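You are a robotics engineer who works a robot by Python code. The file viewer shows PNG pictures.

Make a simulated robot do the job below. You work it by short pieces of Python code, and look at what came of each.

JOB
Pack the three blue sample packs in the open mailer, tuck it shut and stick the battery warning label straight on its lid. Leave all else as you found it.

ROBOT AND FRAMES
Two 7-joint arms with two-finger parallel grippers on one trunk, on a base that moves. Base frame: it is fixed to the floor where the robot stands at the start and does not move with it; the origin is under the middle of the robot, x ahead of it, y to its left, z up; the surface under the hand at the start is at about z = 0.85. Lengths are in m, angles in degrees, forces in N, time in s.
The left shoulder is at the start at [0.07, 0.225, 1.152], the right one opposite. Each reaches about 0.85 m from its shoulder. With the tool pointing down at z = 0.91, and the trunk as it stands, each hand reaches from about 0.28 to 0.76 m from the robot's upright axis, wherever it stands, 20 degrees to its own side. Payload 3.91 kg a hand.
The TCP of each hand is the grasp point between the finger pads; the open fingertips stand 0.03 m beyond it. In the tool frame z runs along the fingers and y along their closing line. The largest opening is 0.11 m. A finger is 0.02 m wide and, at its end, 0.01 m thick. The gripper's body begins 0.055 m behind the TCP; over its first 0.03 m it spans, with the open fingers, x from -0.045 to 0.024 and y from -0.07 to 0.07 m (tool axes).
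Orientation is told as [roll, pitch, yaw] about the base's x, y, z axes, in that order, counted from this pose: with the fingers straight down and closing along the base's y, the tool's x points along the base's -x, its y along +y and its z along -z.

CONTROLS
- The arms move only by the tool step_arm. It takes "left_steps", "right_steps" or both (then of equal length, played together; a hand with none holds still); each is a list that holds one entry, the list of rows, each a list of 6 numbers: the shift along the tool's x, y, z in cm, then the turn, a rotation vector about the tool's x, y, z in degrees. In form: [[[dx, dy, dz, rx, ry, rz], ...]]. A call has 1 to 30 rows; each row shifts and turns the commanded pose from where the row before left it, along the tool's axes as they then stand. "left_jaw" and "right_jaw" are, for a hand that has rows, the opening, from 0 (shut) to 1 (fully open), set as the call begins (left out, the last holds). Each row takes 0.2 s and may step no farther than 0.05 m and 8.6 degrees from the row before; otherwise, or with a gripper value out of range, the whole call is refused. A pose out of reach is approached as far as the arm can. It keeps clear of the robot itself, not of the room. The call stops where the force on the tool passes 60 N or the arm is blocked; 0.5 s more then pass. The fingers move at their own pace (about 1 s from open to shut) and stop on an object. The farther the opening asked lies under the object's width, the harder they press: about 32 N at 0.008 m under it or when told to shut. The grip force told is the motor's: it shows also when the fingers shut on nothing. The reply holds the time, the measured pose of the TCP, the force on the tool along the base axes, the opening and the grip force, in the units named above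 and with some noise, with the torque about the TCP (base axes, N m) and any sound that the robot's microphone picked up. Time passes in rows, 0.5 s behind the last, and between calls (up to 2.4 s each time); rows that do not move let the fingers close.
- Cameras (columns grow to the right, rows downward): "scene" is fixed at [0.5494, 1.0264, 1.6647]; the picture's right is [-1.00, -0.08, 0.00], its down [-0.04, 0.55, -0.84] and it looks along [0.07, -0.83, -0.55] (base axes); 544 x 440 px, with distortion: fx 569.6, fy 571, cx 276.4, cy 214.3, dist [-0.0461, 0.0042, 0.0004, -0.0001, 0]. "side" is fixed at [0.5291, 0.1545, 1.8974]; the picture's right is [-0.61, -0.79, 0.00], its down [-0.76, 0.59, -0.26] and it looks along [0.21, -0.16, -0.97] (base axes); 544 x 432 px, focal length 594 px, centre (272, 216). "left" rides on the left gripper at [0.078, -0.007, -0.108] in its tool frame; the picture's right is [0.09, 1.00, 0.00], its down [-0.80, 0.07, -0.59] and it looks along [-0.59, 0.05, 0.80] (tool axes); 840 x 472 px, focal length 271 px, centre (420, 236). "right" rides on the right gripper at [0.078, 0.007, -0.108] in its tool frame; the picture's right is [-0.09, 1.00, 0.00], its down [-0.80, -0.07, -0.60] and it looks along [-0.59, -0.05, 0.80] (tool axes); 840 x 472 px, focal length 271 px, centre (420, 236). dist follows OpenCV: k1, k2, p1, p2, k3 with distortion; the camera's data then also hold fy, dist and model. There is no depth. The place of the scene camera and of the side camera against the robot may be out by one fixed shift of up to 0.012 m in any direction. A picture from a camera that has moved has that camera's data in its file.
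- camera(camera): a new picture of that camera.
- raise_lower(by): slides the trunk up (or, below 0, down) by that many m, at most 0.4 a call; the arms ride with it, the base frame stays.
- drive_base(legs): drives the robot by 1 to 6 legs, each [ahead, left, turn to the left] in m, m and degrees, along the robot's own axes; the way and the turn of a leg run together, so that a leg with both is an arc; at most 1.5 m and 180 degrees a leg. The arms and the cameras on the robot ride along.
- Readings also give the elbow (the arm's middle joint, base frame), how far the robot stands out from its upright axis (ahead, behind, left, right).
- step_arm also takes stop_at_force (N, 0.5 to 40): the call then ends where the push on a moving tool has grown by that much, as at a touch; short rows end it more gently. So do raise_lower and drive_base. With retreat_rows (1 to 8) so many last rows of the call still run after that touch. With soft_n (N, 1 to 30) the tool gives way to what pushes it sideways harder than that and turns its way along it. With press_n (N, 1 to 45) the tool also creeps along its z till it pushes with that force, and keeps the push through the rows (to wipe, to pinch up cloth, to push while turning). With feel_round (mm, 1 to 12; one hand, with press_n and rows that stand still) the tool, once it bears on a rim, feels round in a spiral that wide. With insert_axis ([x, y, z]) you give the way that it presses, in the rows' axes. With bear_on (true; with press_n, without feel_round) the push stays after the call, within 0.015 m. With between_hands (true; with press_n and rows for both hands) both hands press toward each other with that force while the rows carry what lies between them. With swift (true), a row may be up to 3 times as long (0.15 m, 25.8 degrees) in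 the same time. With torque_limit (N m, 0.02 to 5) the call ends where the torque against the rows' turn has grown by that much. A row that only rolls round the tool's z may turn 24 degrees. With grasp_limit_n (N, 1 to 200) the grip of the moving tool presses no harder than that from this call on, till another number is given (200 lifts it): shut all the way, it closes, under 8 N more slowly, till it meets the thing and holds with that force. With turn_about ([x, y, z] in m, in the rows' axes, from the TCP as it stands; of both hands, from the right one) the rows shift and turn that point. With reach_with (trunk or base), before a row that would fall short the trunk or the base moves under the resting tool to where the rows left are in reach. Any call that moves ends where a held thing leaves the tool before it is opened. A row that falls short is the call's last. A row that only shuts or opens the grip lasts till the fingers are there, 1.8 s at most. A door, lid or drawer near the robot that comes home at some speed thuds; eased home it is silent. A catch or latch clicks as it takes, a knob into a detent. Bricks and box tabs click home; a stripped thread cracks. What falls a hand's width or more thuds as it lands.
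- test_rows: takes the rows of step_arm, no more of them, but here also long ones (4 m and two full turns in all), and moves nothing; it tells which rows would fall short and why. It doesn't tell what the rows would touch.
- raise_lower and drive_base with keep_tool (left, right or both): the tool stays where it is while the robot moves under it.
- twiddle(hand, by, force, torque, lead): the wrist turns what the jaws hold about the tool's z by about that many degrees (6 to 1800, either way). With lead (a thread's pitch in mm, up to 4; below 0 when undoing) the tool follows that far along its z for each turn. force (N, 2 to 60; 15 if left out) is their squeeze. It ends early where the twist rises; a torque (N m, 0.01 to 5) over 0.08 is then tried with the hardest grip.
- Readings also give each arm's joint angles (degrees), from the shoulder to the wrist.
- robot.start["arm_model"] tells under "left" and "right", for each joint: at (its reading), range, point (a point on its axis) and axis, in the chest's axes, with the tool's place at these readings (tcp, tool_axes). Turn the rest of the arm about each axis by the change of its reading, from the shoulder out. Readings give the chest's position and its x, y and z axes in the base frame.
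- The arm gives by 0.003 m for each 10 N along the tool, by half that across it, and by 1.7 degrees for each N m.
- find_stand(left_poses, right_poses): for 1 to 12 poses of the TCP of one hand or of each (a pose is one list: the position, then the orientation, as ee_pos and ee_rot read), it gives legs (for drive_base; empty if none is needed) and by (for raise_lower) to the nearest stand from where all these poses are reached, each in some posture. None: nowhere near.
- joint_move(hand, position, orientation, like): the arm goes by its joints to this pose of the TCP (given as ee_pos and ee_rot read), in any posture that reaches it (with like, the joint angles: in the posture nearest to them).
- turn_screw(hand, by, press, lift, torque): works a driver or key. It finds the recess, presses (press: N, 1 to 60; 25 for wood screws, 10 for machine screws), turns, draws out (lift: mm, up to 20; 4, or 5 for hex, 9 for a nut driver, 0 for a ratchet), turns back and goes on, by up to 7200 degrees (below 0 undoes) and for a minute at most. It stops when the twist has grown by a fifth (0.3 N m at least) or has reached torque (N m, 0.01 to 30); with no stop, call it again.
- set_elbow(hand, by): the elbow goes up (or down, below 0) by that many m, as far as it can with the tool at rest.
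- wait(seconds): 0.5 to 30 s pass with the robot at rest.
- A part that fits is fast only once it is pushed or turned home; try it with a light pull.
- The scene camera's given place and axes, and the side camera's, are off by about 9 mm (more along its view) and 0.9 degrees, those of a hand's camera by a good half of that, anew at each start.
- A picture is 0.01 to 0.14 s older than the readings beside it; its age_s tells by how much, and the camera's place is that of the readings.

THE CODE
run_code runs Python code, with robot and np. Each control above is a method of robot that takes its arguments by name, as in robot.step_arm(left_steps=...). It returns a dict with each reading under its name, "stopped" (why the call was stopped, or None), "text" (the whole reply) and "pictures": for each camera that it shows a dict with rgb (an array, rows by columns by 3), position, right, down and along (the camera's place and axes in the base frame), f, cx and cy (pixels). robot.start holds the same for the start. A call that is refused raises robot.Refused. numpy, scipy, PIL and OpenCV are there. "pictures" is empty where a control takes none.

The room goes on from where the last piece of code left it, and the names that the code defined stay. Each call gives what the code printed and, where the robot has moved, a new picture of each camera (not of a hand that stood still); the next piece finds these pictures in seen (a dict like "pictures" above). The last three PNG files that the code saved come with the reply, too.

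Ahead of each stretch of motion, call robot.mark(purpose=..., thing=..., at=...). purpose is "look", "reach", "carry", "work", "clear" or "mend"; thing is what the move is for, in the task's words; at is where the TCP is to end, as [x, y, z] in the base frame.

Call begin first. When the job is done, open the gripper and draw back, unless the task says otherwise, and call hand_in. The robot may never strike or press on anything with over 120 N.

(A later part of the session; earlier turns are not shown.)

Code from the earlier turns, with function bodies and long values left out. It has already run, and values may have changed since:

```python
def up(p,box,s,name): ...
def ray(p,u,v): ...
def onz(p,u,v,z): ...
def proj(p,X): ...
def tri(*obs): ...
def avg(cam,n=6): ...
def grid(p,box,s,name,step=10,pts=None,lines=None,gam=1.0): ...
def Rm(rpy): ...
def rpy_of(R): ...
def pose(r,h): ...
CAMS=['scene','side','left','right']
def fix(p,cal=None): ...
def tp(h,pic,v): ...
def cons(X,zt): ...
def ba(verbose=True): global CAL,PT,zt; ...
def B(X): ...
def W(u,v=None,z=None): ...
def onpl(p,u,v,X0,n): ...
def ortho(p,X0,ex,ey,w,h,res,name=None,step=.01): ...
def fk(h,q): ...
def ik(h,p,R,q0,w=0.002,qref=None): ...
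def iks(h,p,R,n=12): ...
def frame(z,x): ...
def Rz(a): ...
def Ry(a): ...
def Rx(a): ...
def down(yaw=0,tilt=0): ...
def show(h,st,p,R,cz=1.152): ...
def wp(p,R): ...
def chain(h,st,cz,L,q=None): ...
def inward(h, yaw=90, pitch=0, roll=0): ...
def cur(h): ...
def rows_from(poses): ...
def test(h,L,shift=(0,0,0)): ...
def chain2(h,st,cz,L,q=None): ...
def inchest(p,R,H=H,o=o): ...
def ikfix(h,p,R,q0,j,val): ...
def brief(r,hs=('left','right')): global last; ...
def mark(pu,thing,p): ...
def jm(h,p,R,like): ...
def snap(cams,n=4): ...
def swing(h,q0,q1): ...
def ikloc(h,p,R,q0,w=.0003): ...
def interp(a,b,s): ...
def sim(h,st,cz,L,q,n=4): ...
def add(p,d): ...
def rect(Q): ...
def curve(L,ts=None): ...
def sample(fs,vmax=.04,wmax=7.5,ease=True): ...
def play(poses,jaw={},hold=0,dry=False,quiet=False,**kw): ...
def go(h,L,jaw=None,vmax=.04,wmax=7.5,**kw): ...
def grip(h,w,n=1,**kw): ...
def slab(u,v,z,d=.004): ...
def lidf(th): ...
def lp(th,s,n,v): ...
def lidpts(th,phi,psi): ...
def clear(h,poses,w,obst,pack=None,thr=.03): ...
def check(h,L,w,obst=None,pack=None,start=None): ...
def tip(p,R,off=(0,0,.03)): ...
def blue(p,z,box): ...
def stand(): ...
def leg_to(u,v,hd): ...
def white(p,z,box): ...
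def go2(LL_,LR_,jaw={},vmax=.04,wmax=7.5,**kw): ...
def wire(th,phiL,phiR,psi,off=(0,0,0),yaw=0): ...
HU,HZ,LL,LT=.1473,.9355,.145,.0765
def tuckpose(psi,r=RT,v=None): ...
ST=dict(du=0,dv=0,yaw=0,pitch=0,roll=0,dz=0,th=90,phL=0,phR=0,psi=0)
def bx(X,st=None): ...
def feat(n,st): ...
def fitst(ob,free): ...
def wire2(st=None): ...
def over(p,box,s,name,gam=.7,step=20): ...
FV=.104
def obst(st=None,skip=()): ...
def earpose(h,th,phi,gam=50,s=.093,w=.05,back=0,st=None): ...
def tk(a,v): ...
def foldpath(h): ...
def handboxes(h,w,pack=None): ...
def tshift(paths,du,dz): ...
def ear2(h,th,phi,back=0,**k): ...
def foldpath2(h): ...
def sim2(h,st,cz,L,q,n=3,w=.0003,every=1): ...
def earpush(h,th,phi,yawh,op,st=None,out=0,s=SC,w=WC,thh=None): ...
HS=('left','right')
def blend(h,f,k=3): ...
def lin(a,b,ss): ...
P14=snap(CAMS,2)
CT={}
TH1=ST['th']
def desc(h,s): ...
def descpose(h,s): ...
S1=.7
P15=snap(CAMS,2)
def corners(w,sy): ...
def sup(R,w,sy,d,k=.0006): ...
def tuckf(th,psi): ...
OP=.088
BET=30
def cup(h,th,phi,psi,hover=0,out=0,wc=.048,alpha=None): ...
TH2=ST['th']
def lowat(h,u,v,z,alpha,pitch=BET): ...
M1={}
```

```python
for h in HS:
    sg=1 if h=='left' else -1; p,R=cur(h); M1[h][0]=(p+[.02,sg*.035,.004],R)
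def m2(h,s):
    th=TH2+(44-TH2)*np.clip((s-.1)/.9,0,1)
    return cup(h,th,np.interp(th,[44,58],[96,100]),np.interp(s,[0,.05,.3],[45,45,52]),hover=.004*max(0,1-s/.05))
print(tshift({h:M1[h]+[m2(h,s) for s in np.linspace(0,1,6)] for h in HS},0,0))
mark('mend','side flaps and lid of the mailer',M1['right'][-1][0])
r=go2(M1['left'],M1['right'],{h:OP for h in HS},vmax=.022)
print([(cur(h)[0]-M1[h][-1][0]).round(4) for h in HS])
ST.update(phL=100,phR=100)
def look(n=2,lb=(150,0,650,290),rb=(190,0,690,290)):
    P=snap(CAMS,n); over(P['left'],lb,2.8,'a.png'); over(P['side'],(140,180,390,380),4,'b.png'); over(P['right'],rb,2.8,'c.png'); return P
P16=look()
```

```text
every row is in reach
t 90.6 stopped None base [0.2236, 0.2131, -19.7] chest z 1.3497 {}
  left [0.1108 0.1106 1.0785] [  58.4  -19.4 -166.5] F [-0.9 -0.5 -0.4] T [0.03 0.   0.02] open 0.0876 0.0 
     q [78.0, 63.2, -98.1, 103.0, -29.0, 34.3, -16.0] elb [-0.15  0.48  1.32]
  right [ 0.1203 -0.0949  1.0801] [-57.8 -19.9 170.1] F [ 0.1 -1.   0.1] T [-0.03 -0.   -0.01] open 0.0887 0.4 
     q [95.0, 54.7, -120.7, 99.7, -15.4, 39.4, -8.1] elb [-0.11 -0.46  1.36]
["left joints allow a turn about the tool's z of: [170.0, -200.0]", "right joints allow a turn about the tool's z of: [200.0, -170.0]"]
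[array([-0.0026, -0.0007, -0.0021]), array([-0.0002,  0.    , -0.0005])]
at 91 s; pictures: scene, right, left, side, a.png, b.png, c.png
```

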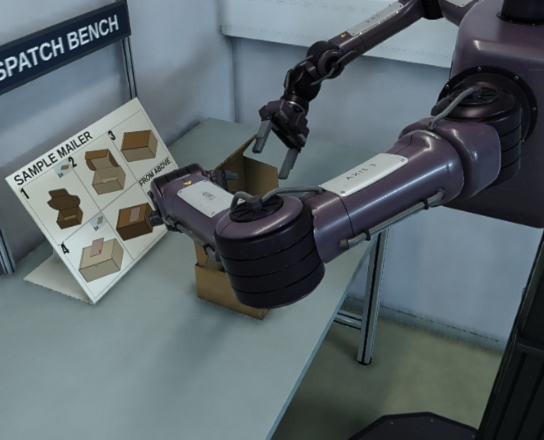

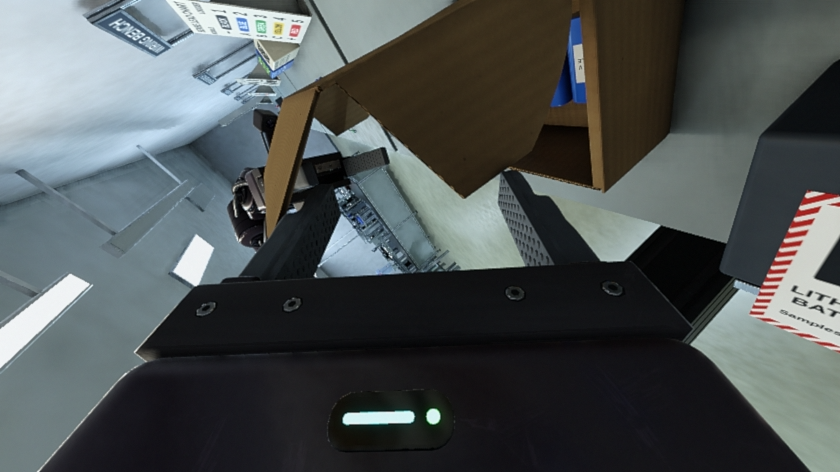

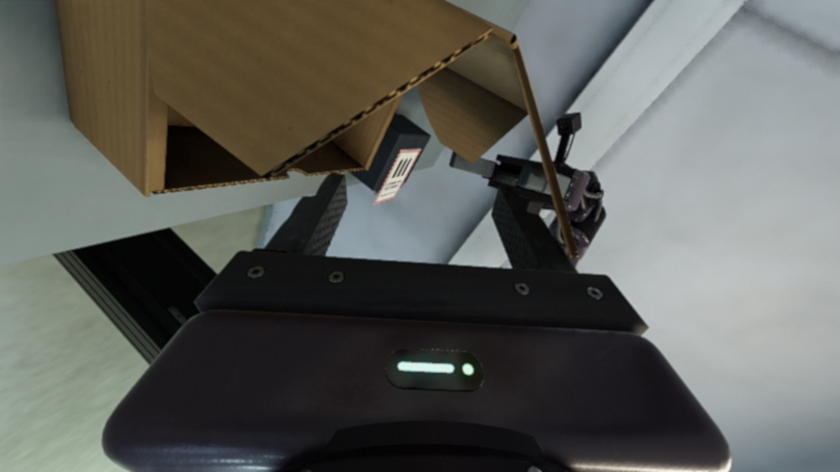

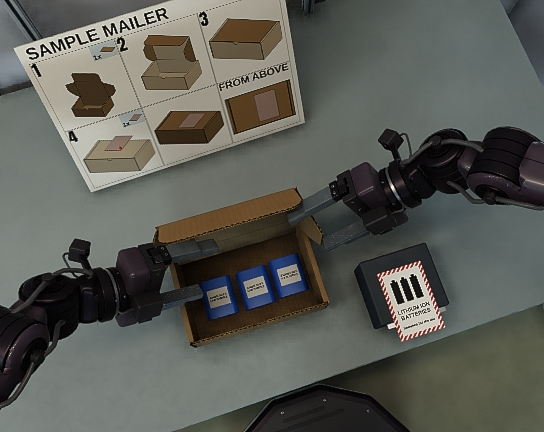

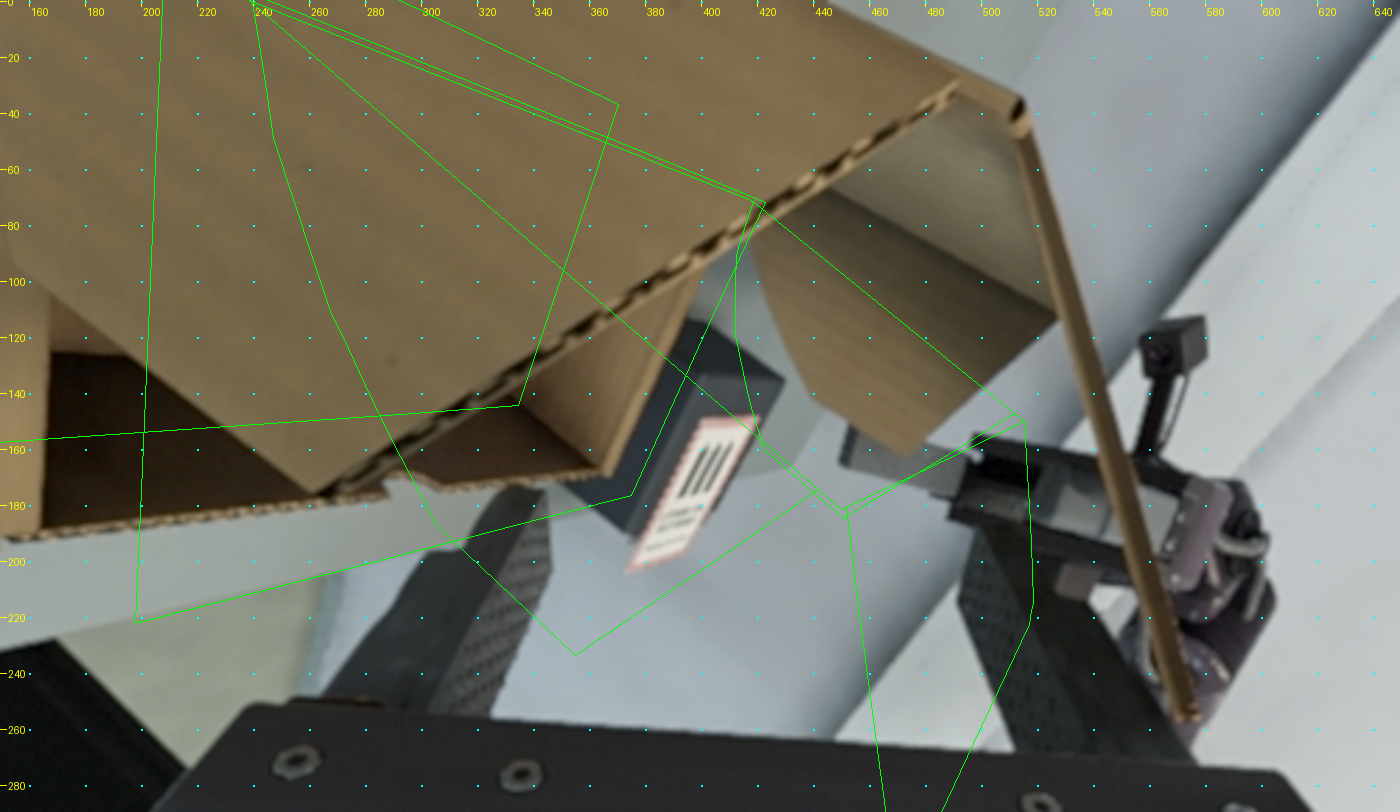

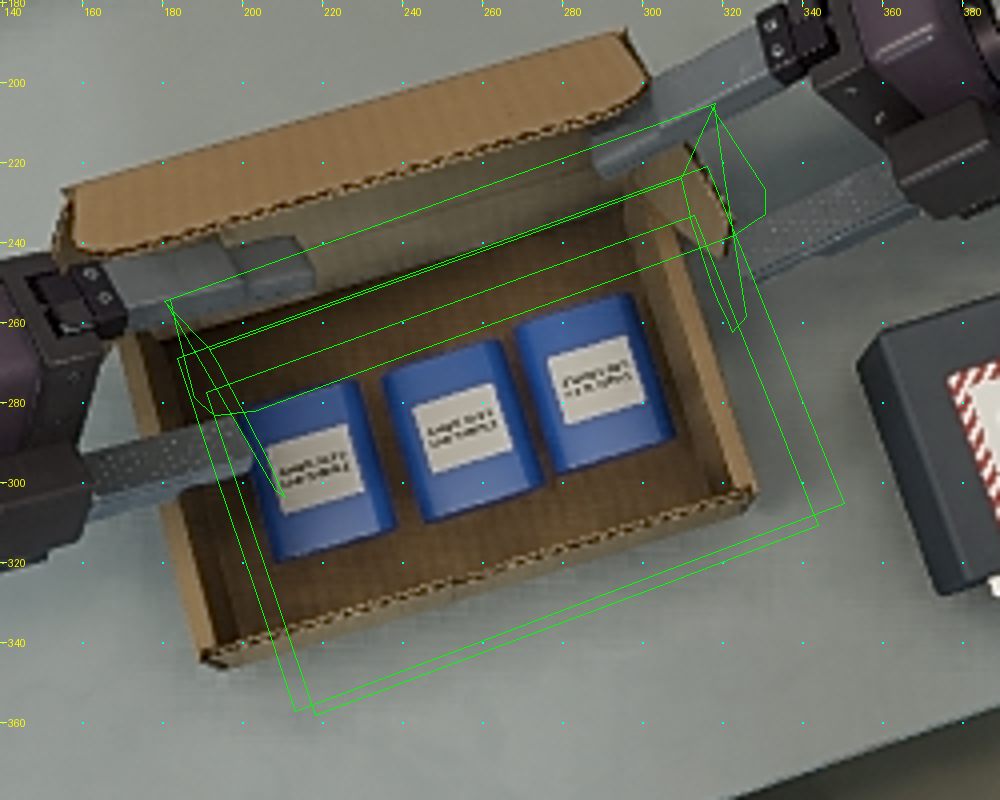

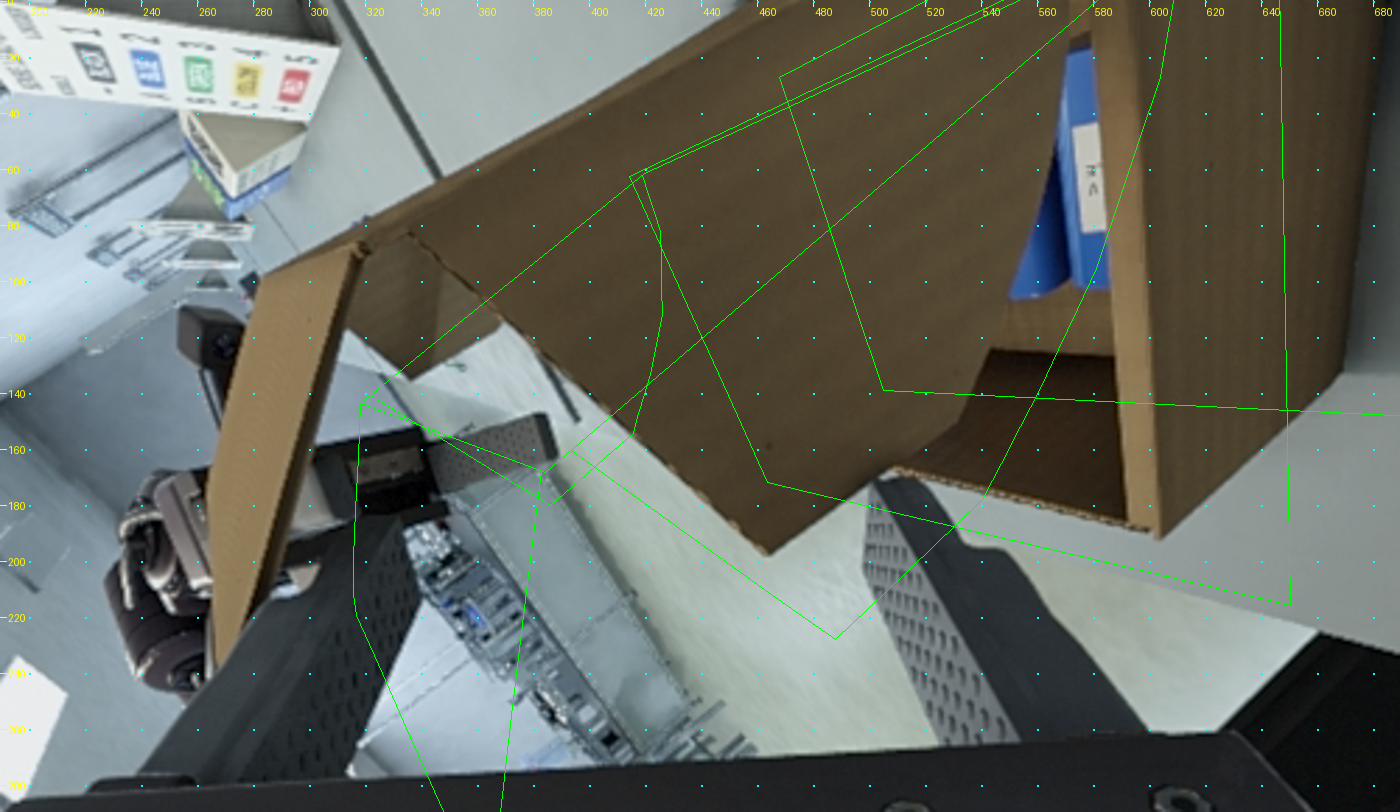

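```python
P16=snap(CAMS,3)
ST.update(du=.03,dv=.03,th=90,phL=70,phR=70,psi=30)
fitst([(P16['side'],{'lidL':(155,226.5),'lidR':(295.5,187),'line:tip':(230,226),'ftL':(190,345.5),'ftR':(329.5,302),'earR':(322,236)}),
       (P16['left'],{'ftL':(145,193),'ftR':(367,169.5),'earL':(263,176),'ear2L':(154,92),'lidL':(515,39),'earR':(472.5,162.5),'ear2R':(439,141.5),'fbL':(70,119),'tipL':(574,256)}),
       (P16['right'],{'ftR':(604,192),'fbR':(670,132),'earR':(463.5,197.5),'ear2R':(531,150),'lidR':(316,87),'earL':(336.5,135),'ftL':(508,166)})],['du','dv','yaw','th','psi','phL','phR'])
print(clear('left',[cur('left')],OP,obst()),clear('right',[cur('right')],OP,obst()))
over(P16['side'],(140,180,390,380),5,'b.png')
```

```text
{'du': 0.0315, 'dv': 0.0314, 'yaw': -2.2271, 'pitch': 0, 'roll': 0, 'dz': 0, 'th': 93.4645, 'phL': 51.9944, 'phR': 74.8951, 'psi': 40.6654}
[('si', 'lidL', [2.2, -0.8]), ('si', 'lidR', [1.0, 0.0]), ('si', 'line:tip', [-0.6, 0.0]), ('si', 'ftL', [-1.0, -2.1]), ('si', 'ftR', [-0.0, 0.2]), ('si', 'earR', [1.3, -0.4]), ('le', 'ftL', [-0.0, 1.9]), ('le', 'ftR', [0.1, -0.1]), ('le', 'earL', [1.4, 1.2]), ('le', 'ear2L', [-0.9, -0.0]), ('le', 'lidL', [9.5, 10.1]), ('le', 'earR', [1.2, 3.3]), ('le', 'ear2R', [1.5, 3.6]), ('le', 'fbL', [-1.5, -0.7]), ('le', 'tipL', [0.3, 7.4]), ('ri', 'ftR', [1.8, -2.7]), ('ri', 'fbR', [0.4, -2.7]), ('ri', 'earR', [0.4, 0.9]), ('ri', 'ear2R', [-1.2, 0.7]), ('ri', 'lidR', [-0.2, -1.7]), ('ri', 'earL', [-4.0, -2.9]), ('ri', 'ftL', [-64.6, -16.0])]
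{'tuck': (0.0025, 'fin+', 0), 'earL': (0.0224, 'body', 0)} {'tuck': (-0.0015, 'fin-', 0), 'earR': (-0.0004, 'tip+', 0)}
at 91 s; pictures: b.png
```

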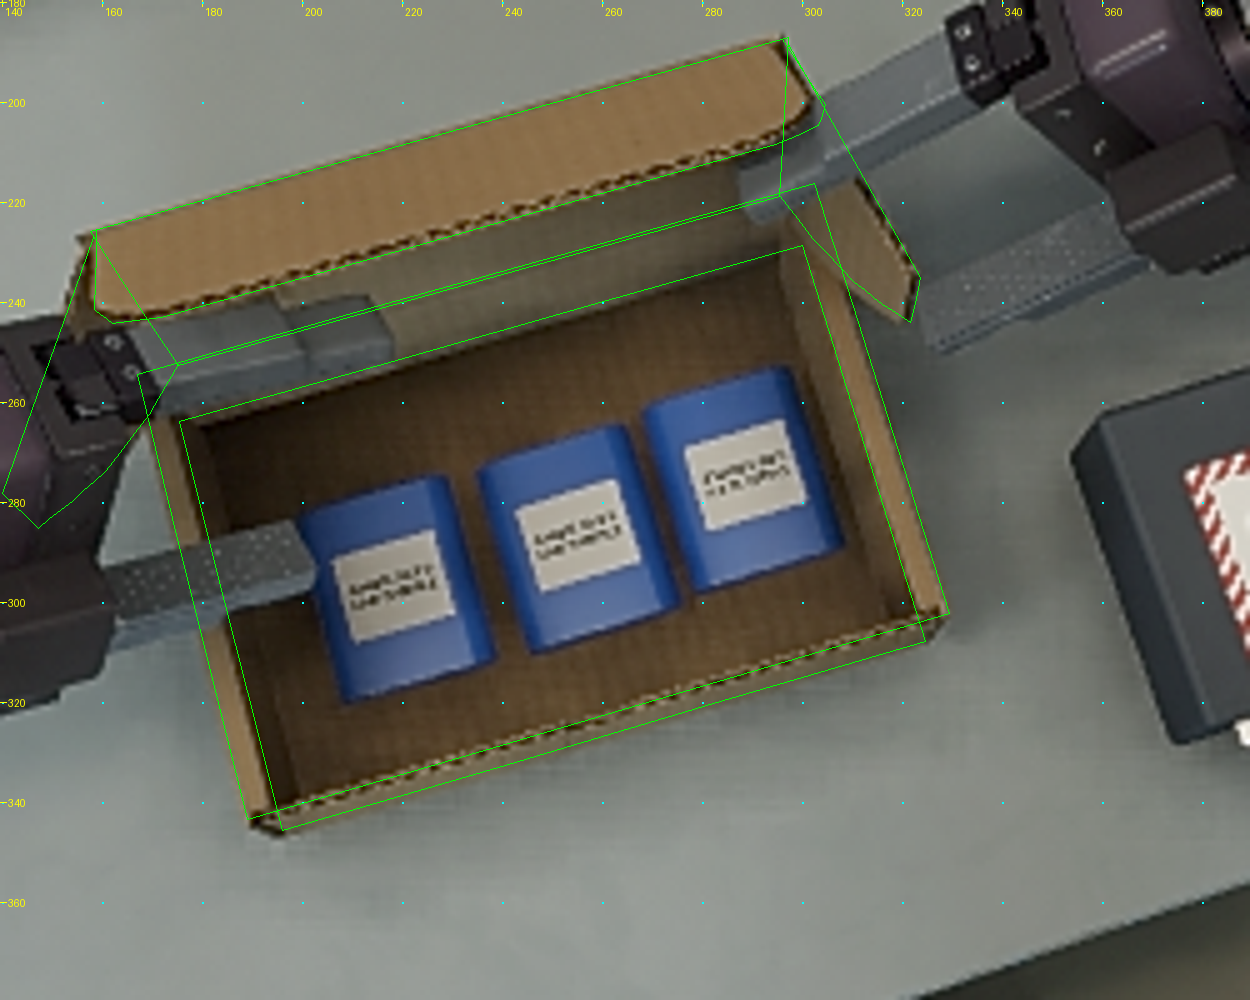

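```python
M1b={}
for h in HS:
    sg=1 if h=='left' else -1; p,R=cur(h)
    M1b[h]=[(p+[-.006,sg*(.05 if sg>0 else .025),.012],R),lowat(h,.062,.18,1.04,68),lowat(h,.112,.185,1.036,68)]
    f=curve([cur(h)]+M1b[h])
    for s in np.linspace(0,1,9): print(h,round(s,2),clear(h,[f(s)],OP,obst({**ST,'phL':50,'phR':50,'th':np.interp(s,[0,.5],[93.5,87]),'psi':np.interp(s,[0,.5],[40,45])}),thr=.025))
go2(M1b['left'],M1b['right'],dry=True)
```

```text
left 0.0 {'tuck': (0.0034, 'fin+', 0), 'earL': (0.0238, 'body', 0)}
left 0.12 {'tuck': (0.0, 'fin+', 0)}
left 0.25 {'tuck': (-0.0027, 'fin+', 0)}
left 0.38 {'tuck': (0.0011, 'tip+', 0)}
left 0.5 {'tuck': (0.0106, 'tip+', 0), 'earL': (0.0231, 'tip-', 0)}
left 0.62 {}
left 0.75 {}
left 0.88 {}
left 1.0 {}
right 0.0 {'tuck': (-0.001, 'fin-', 0), 'earR': (0.0096, 'fin+', 0)}
right 0.12 {'tuck': (-0.0003, 'tip-', 0), 'earR': (0.0095, 'tip+', 0)}
right 0.25 {'tuck': (-0.0008, 'tip-', 0), 'earR': (0.01, 'tip+', 0)}
right 0.38 {'tuck': (0.0093, 'tip-', 0), 'earR': (0.0142, 'tip+', 0)}
right 0.5 {'tuck': (0.0236, 'tip-', 0)}
right 0.62 {}
right 0.75 {}
right 0.88 {}
right 1.0 {}
7 rows: every row is in reach
at 91 s; pictures: scene, side
```

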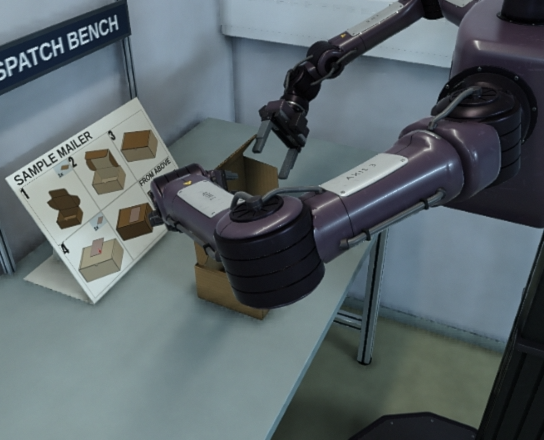

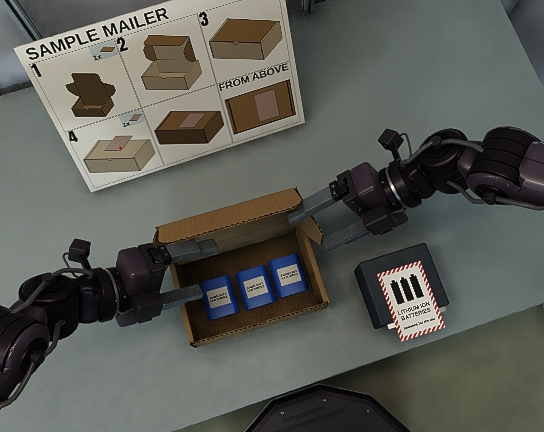

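```python
for h in HS:
    sg=1 if h=='left' else -1; p,R=cur(h)
    M1b[h]=[(p+[-.018,sg*(.04 if sg>0 else .022),.0],R),lowat(h,.056,.185,1.034,68),lowat(h,.112,.19,1.036,68)]
    f=curve([cur(h)]+M1b[h])
    print([clear(h,[f(s)],OP,obst({**ST,'phL':50,'phR':50,'th':89,'psi':44}),thr=.012) for s in np.linspace(.15,1,9)])
mark('mend','side flaps and lid of the mailer',M1b['right'][-1][0])
r=go2(M1b['left'],M1b['right'],vmax=.022)
ST.update(phL=50,phR=50,th=89,psi=44)
P17=look(3)
```

```text
[{'tuck': (-0.0017, 'fin+', 0)}, {'tuck': (0.0053, 'fin+', 0)}, {}, {}, {}, {}, {}, {}, {}]
[{'tuck': (0.0021, 'tip-', 0)}, {'tuck': (0.0096, 'tip-', 0)}, {}, {}, {}, {}, {}, {}, {}]
t 93.5 stopped None base [0.2236, 0.2131, -19.7] chest z 1.35 {}
  left [0.172  0.2257 1.0887] [  58.1  -18.9 -170.8] F [-0.2  0.7  0.7] T [-0.   -0.02  0.  ] open 0.0875 0.1 
     q [85.3, 59.0, -102.4, 77.6, -45.7, 56.7, -35.7] elb [-0.13  0.47  1.33]
  right [ 0.1511 -0.1663  1.0881] [-58.2 -18.7 166.4] F [-0.2  1.   0.5] T [-0.02 -0.03 -0.01] open 0.0886 0.1 
     q [97.2, 59.6, -122.3, 93.5, -16.9, 46.3, -11.3] elb [-0.13 -0.48  1.36]
["left joints allow a turn about the tool's z of: [170.0, -230.0]", "right joints allow a turn about the tool's z of: [200.0, -170.0]"]
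at 94 s; pictures: scene, right, left, side, a.png, b.png, c.png
```

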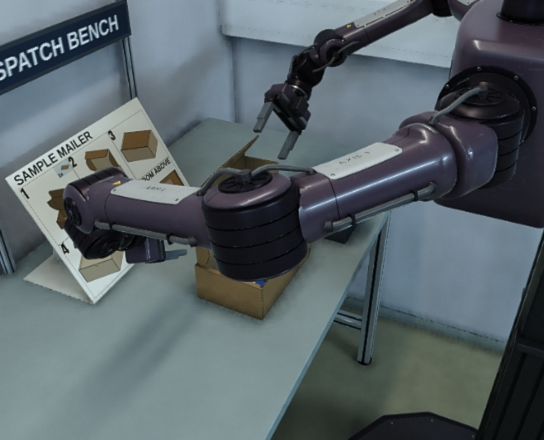

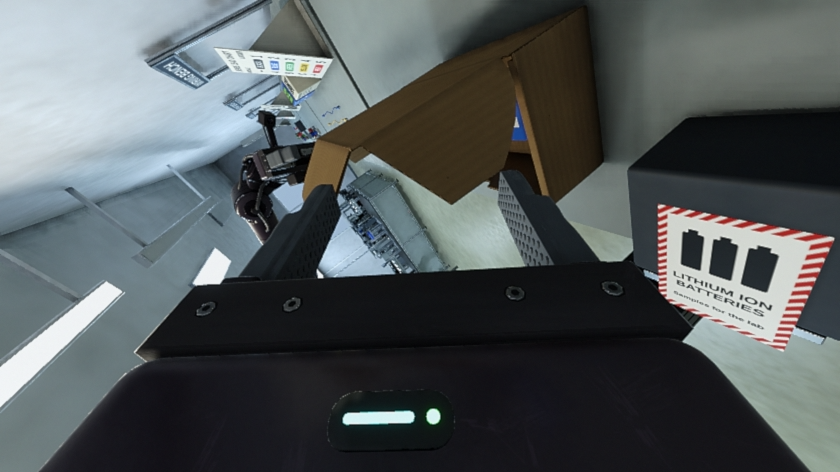

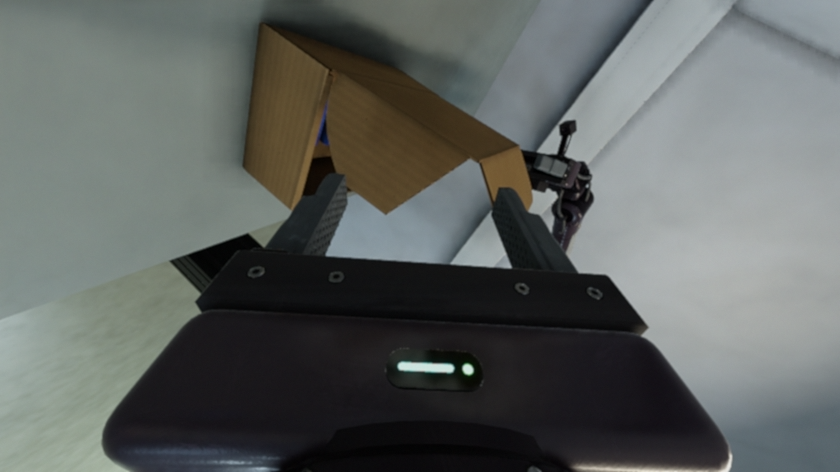

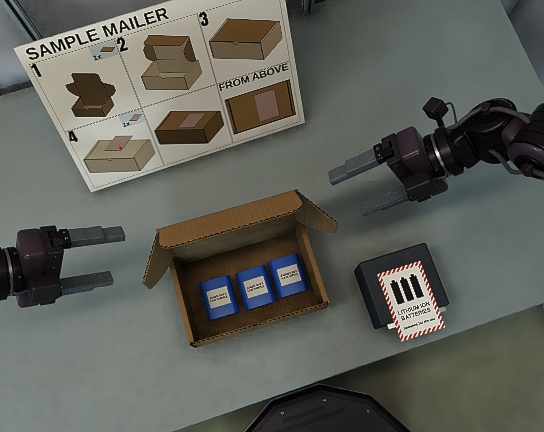

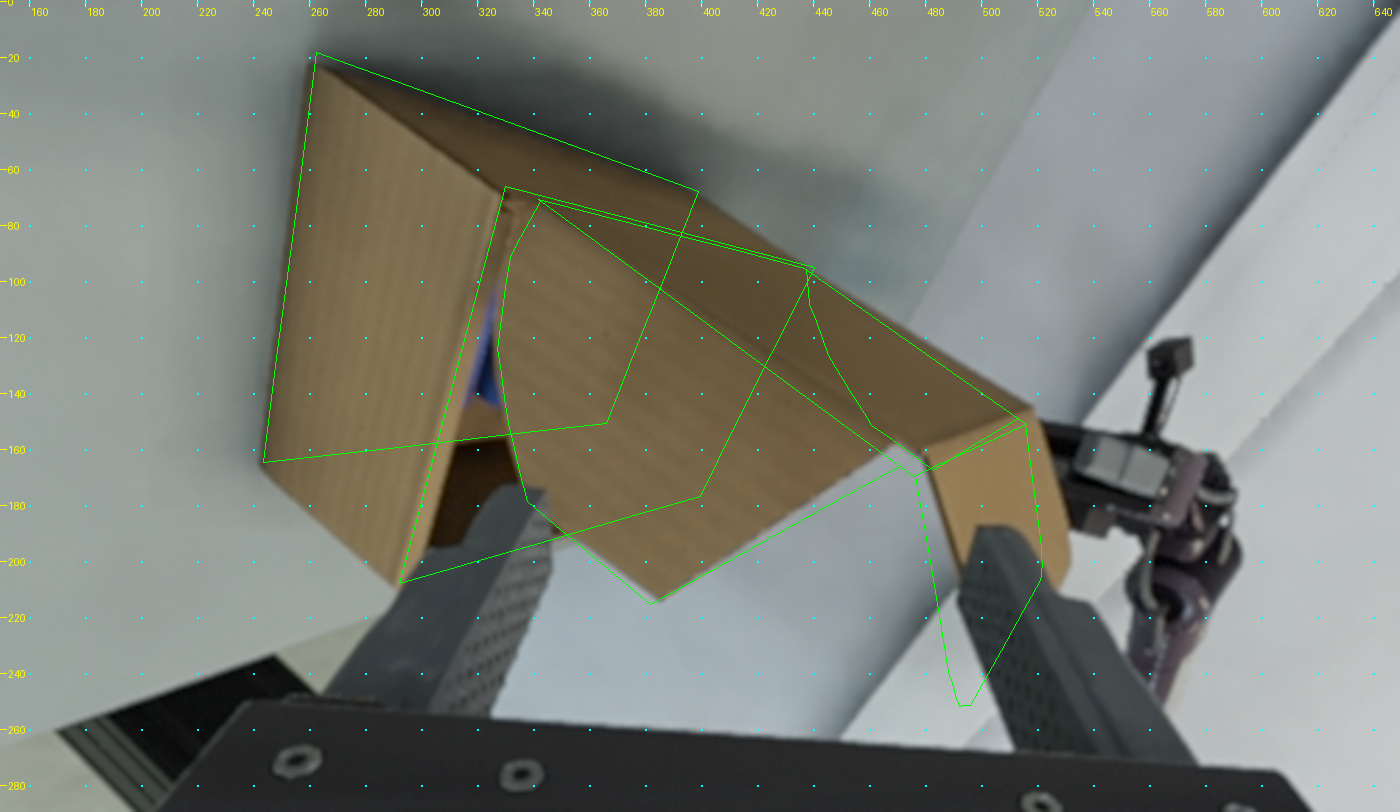

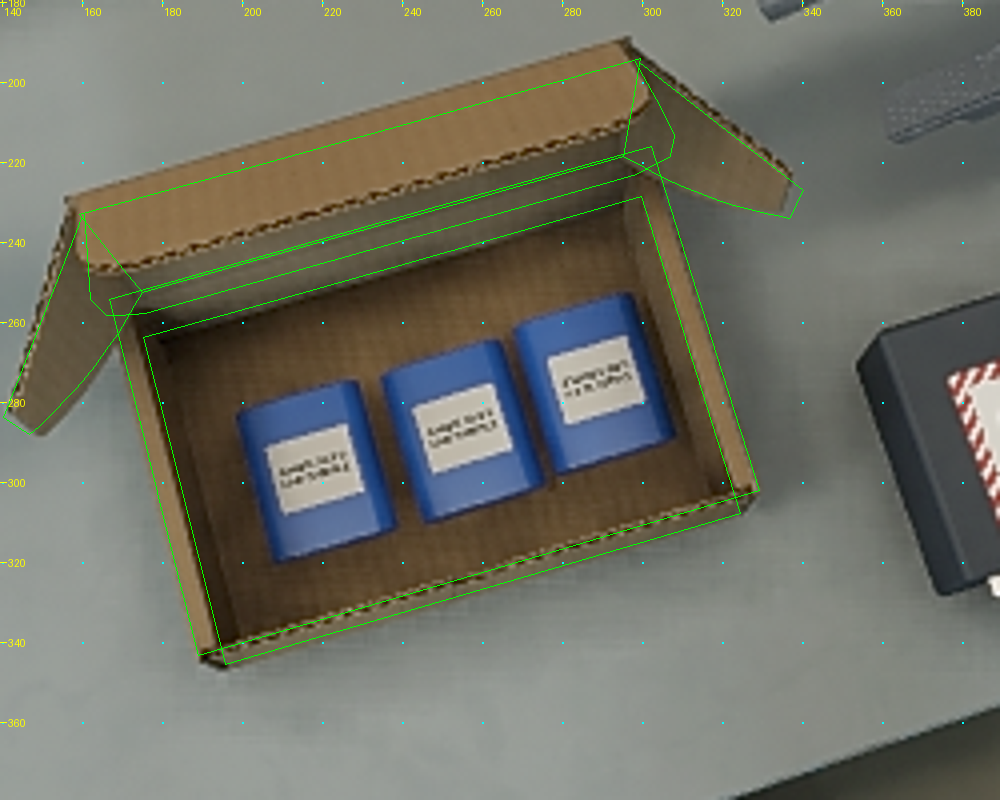

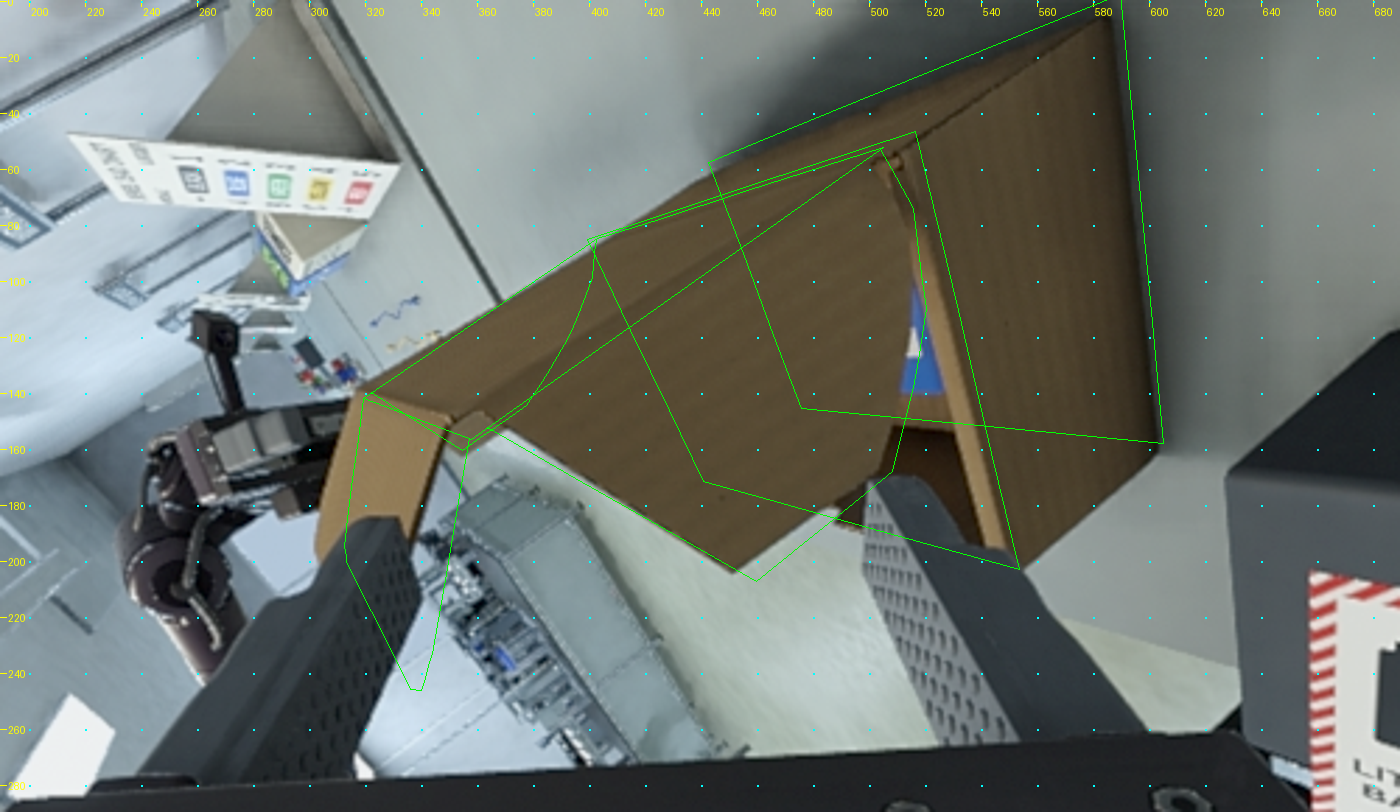

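```python
fitst([(P17['side'],{'lidL':(156,229),'lidR':(296,189),'line:tip':(230,229.3),'ftL':(189.5,344),'ftR':(328.5,302),'earR':(337,222.5),'earL':(140,281.5)}),
       (P17['left'],{'ftL':(291,210),'earL':(385.5,214),'lidL':(478,161.5),'fbL':(242.5,167),'bbL':(261.5,22),'btL':(329,69),'lidR':(518,145)}),
       (P17['right'],{'fbR':(603,162),'earR':(451.5,204),'lidR':(351,149),'bbR':(586,6),'btR':(511,54),'lidL':(317,139)})],['du','dv','yaw','th','psi','phL','phR'])
TH2=ST['th']; PS2=ST['psi']
for h in HS:
    sg=1 if h=='left' else -1; E=cup(h,TH2,100,PS2,hover=.007,wc=.044); print(cup.info)
    lo=Rz(ST['yaw']).T@(E[0]+E[1]@[0,-sg*OP/2,.03]-bx([0,0,0])); al=68+.85*(85-TH2); print(lo)
    M1[h]=[lowat(h,lo[0]+.005,.145,lo[2]+.002,al),E]
    f=curve([cur(h)]+M1[h]); print(clear(h,[f(s) for s in np.linspace(0,1,30)],OP,obst(skip=['earL','earR'])),clear(h,[f(0),f(.3)],OP,obst()))
def m2(h,s):
    th=TH2+(44-TH2)*np.clip((s-.1)/.9,0,1)
    return cup(h,th,np.interp(th,[44,58],[97,100]),np.interp(s,[0,.06,.35],[PS2,PS2,PS2+11]),hover=.007*max(0,1-s/.06),wc=.044)
for s in (.1,.4,.7,1): m2('left',s); print(cup.info)
print(tshift({h:M1[h]+[m2(h,s) for s in np.linspace(0,1,6)] for h in HS},0,0))
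```

```text
{'du': 0.0282, 'dv': 0.0337, 'yaw': -2.3925, 'pitch': 0, 'roll': 0, 'dz': 0, 'th': 93.0646, 'phL': 51.9026, 'phR': 48.9306, 'psi': 39.5602}
[('si', 'lidL', [0.6, -0.3]), ('si', 'lidR', [0.2, 1.3]), ('si', 'line:tip', [-0.0, 0.0]), ('si', 'ftL', [-1.4, 1.7]), ('si', 'ftR', [0.3, 2.8]), ('si', 'earR', [1.8, 1.2]), ('si', 'earL', [-1.4, 0.2]), ('le', 'ftL', [-1.1, 0.7]), ('le', 'earL', [0.7, 1.4]), ('le', 'lidL', [3.3, 1.2]), ('le', 'fbL', [-1.3, 0.2]), ('le', 'bbL', [-1.6, -0.5]), ('le', 'btL', [-1.6, 0.5]), ('le', 'lidR', [1.3, 2.3]), ('ri', 'fbR', [0.3, -1.2]), ('ri', 'earR', [0.9, 0.1]), ('ri', 'lidR', [-0.4, -0.7]), ('ri', 'bbR', [2.1, -2.5]), ('ri', 'btR', [5.0, -1.7]), ('ri', 'lidL', [-2.0, -1.8])]
{'s': 0.103, 'l': 0.032, 'v': 0.058}
[0.1091 0.0993 1.0402]
{'tuck': (0.0086, 'tip+', 29), 'lid': (0.0231, 'tip+', 29)} {'tuck': (0.0243, 'tip+', 1), 'earL': (0.0166, 'tip-', 1)}
{'s': 0.103, 'l': 0.032, 'v': -0.057}
[ 0.1091 -0.0979  1.0402]
{'tuck': (0.0085, 'tip-', 29), 'lid': (0.0232, 'tip-', 29)} {'tuck': (0.025, 'tip-', 1), 'earR': (0.0134, 'tip+', 1)}
{'s': 0.091, 'l': 0.023, 'v': 0.058}
{'s': 0.087, 'l': 0.019, 'v': 0.055}
{'s': 0.087, 'l': 0.018, 'v': 0.056}
{'s': 0.086, 'l': 0.016, 'v': 0.061}
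every row is in reach
at 94 s; pictures: scene, side
```

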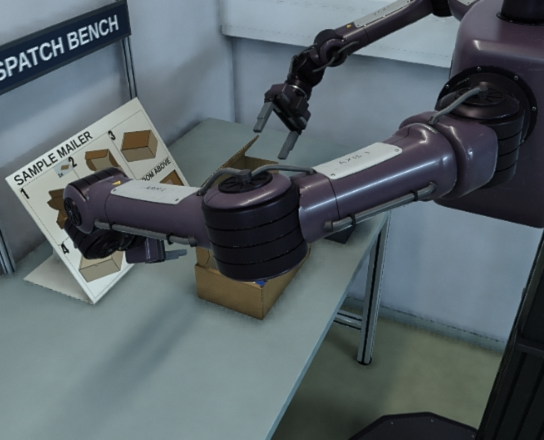

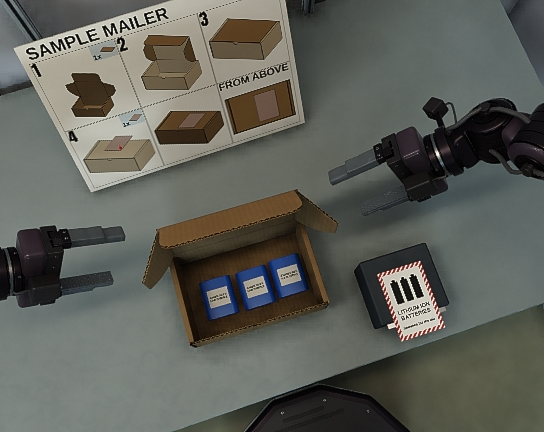

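```python
for h in HS:
    M1[h][0]=lowat(h,.120,.147,1.040,al)
mark('work','side flaps of the mailer',M1['right'][-1][0])
r=go2(M1['left'],M1['right'],vmax=.018)
print([(cur(h)[0]-M1[h][-1][0]).round(4) for h in HS])
ST.update(phL=100,phR=100)
P18=look(2)
```

```text
t 95.6 stopped None base [0.2236, 0.2131, -19.7] chest z 1.3509 {}
  left [0.1618 0.1359 1.0873] [  56.4  -24.6 -167. ] F [ 0.7  2.2 -0.6] T [ 0.09 -0.04 -0.04] open 0.0876 0.3 
     q [79.6, 56.0, -95.1, 87.4, -39.7, 45.0, -18.5] elb [-0.12  0.46  1.32]
  right [ 0.1549 -0.0732  1.0874] [-56.1 -24.6 162. ] F [ 0.1 -2.2 -1. ] T [-0.11  0.01  0.03] open 0.0888 0.4 
     q [91.6, 50.7, -114.8, 95.8, -16.1, 35.4, 1.7] elb [-0.1  -0.45  1.35]
["left joints allow a turn about the tool's z of: [180.0, -210.0]", "right joints allow a turn about the tool's z of: [190.0, -190.0]"]
[array([-0.0012, -0.0014, -0.0013]), array([ 0.0007,  0.0001, -0.0012])]
at 96 s; pictures: scene, right, left, side, a.png, b.png, c.png
```

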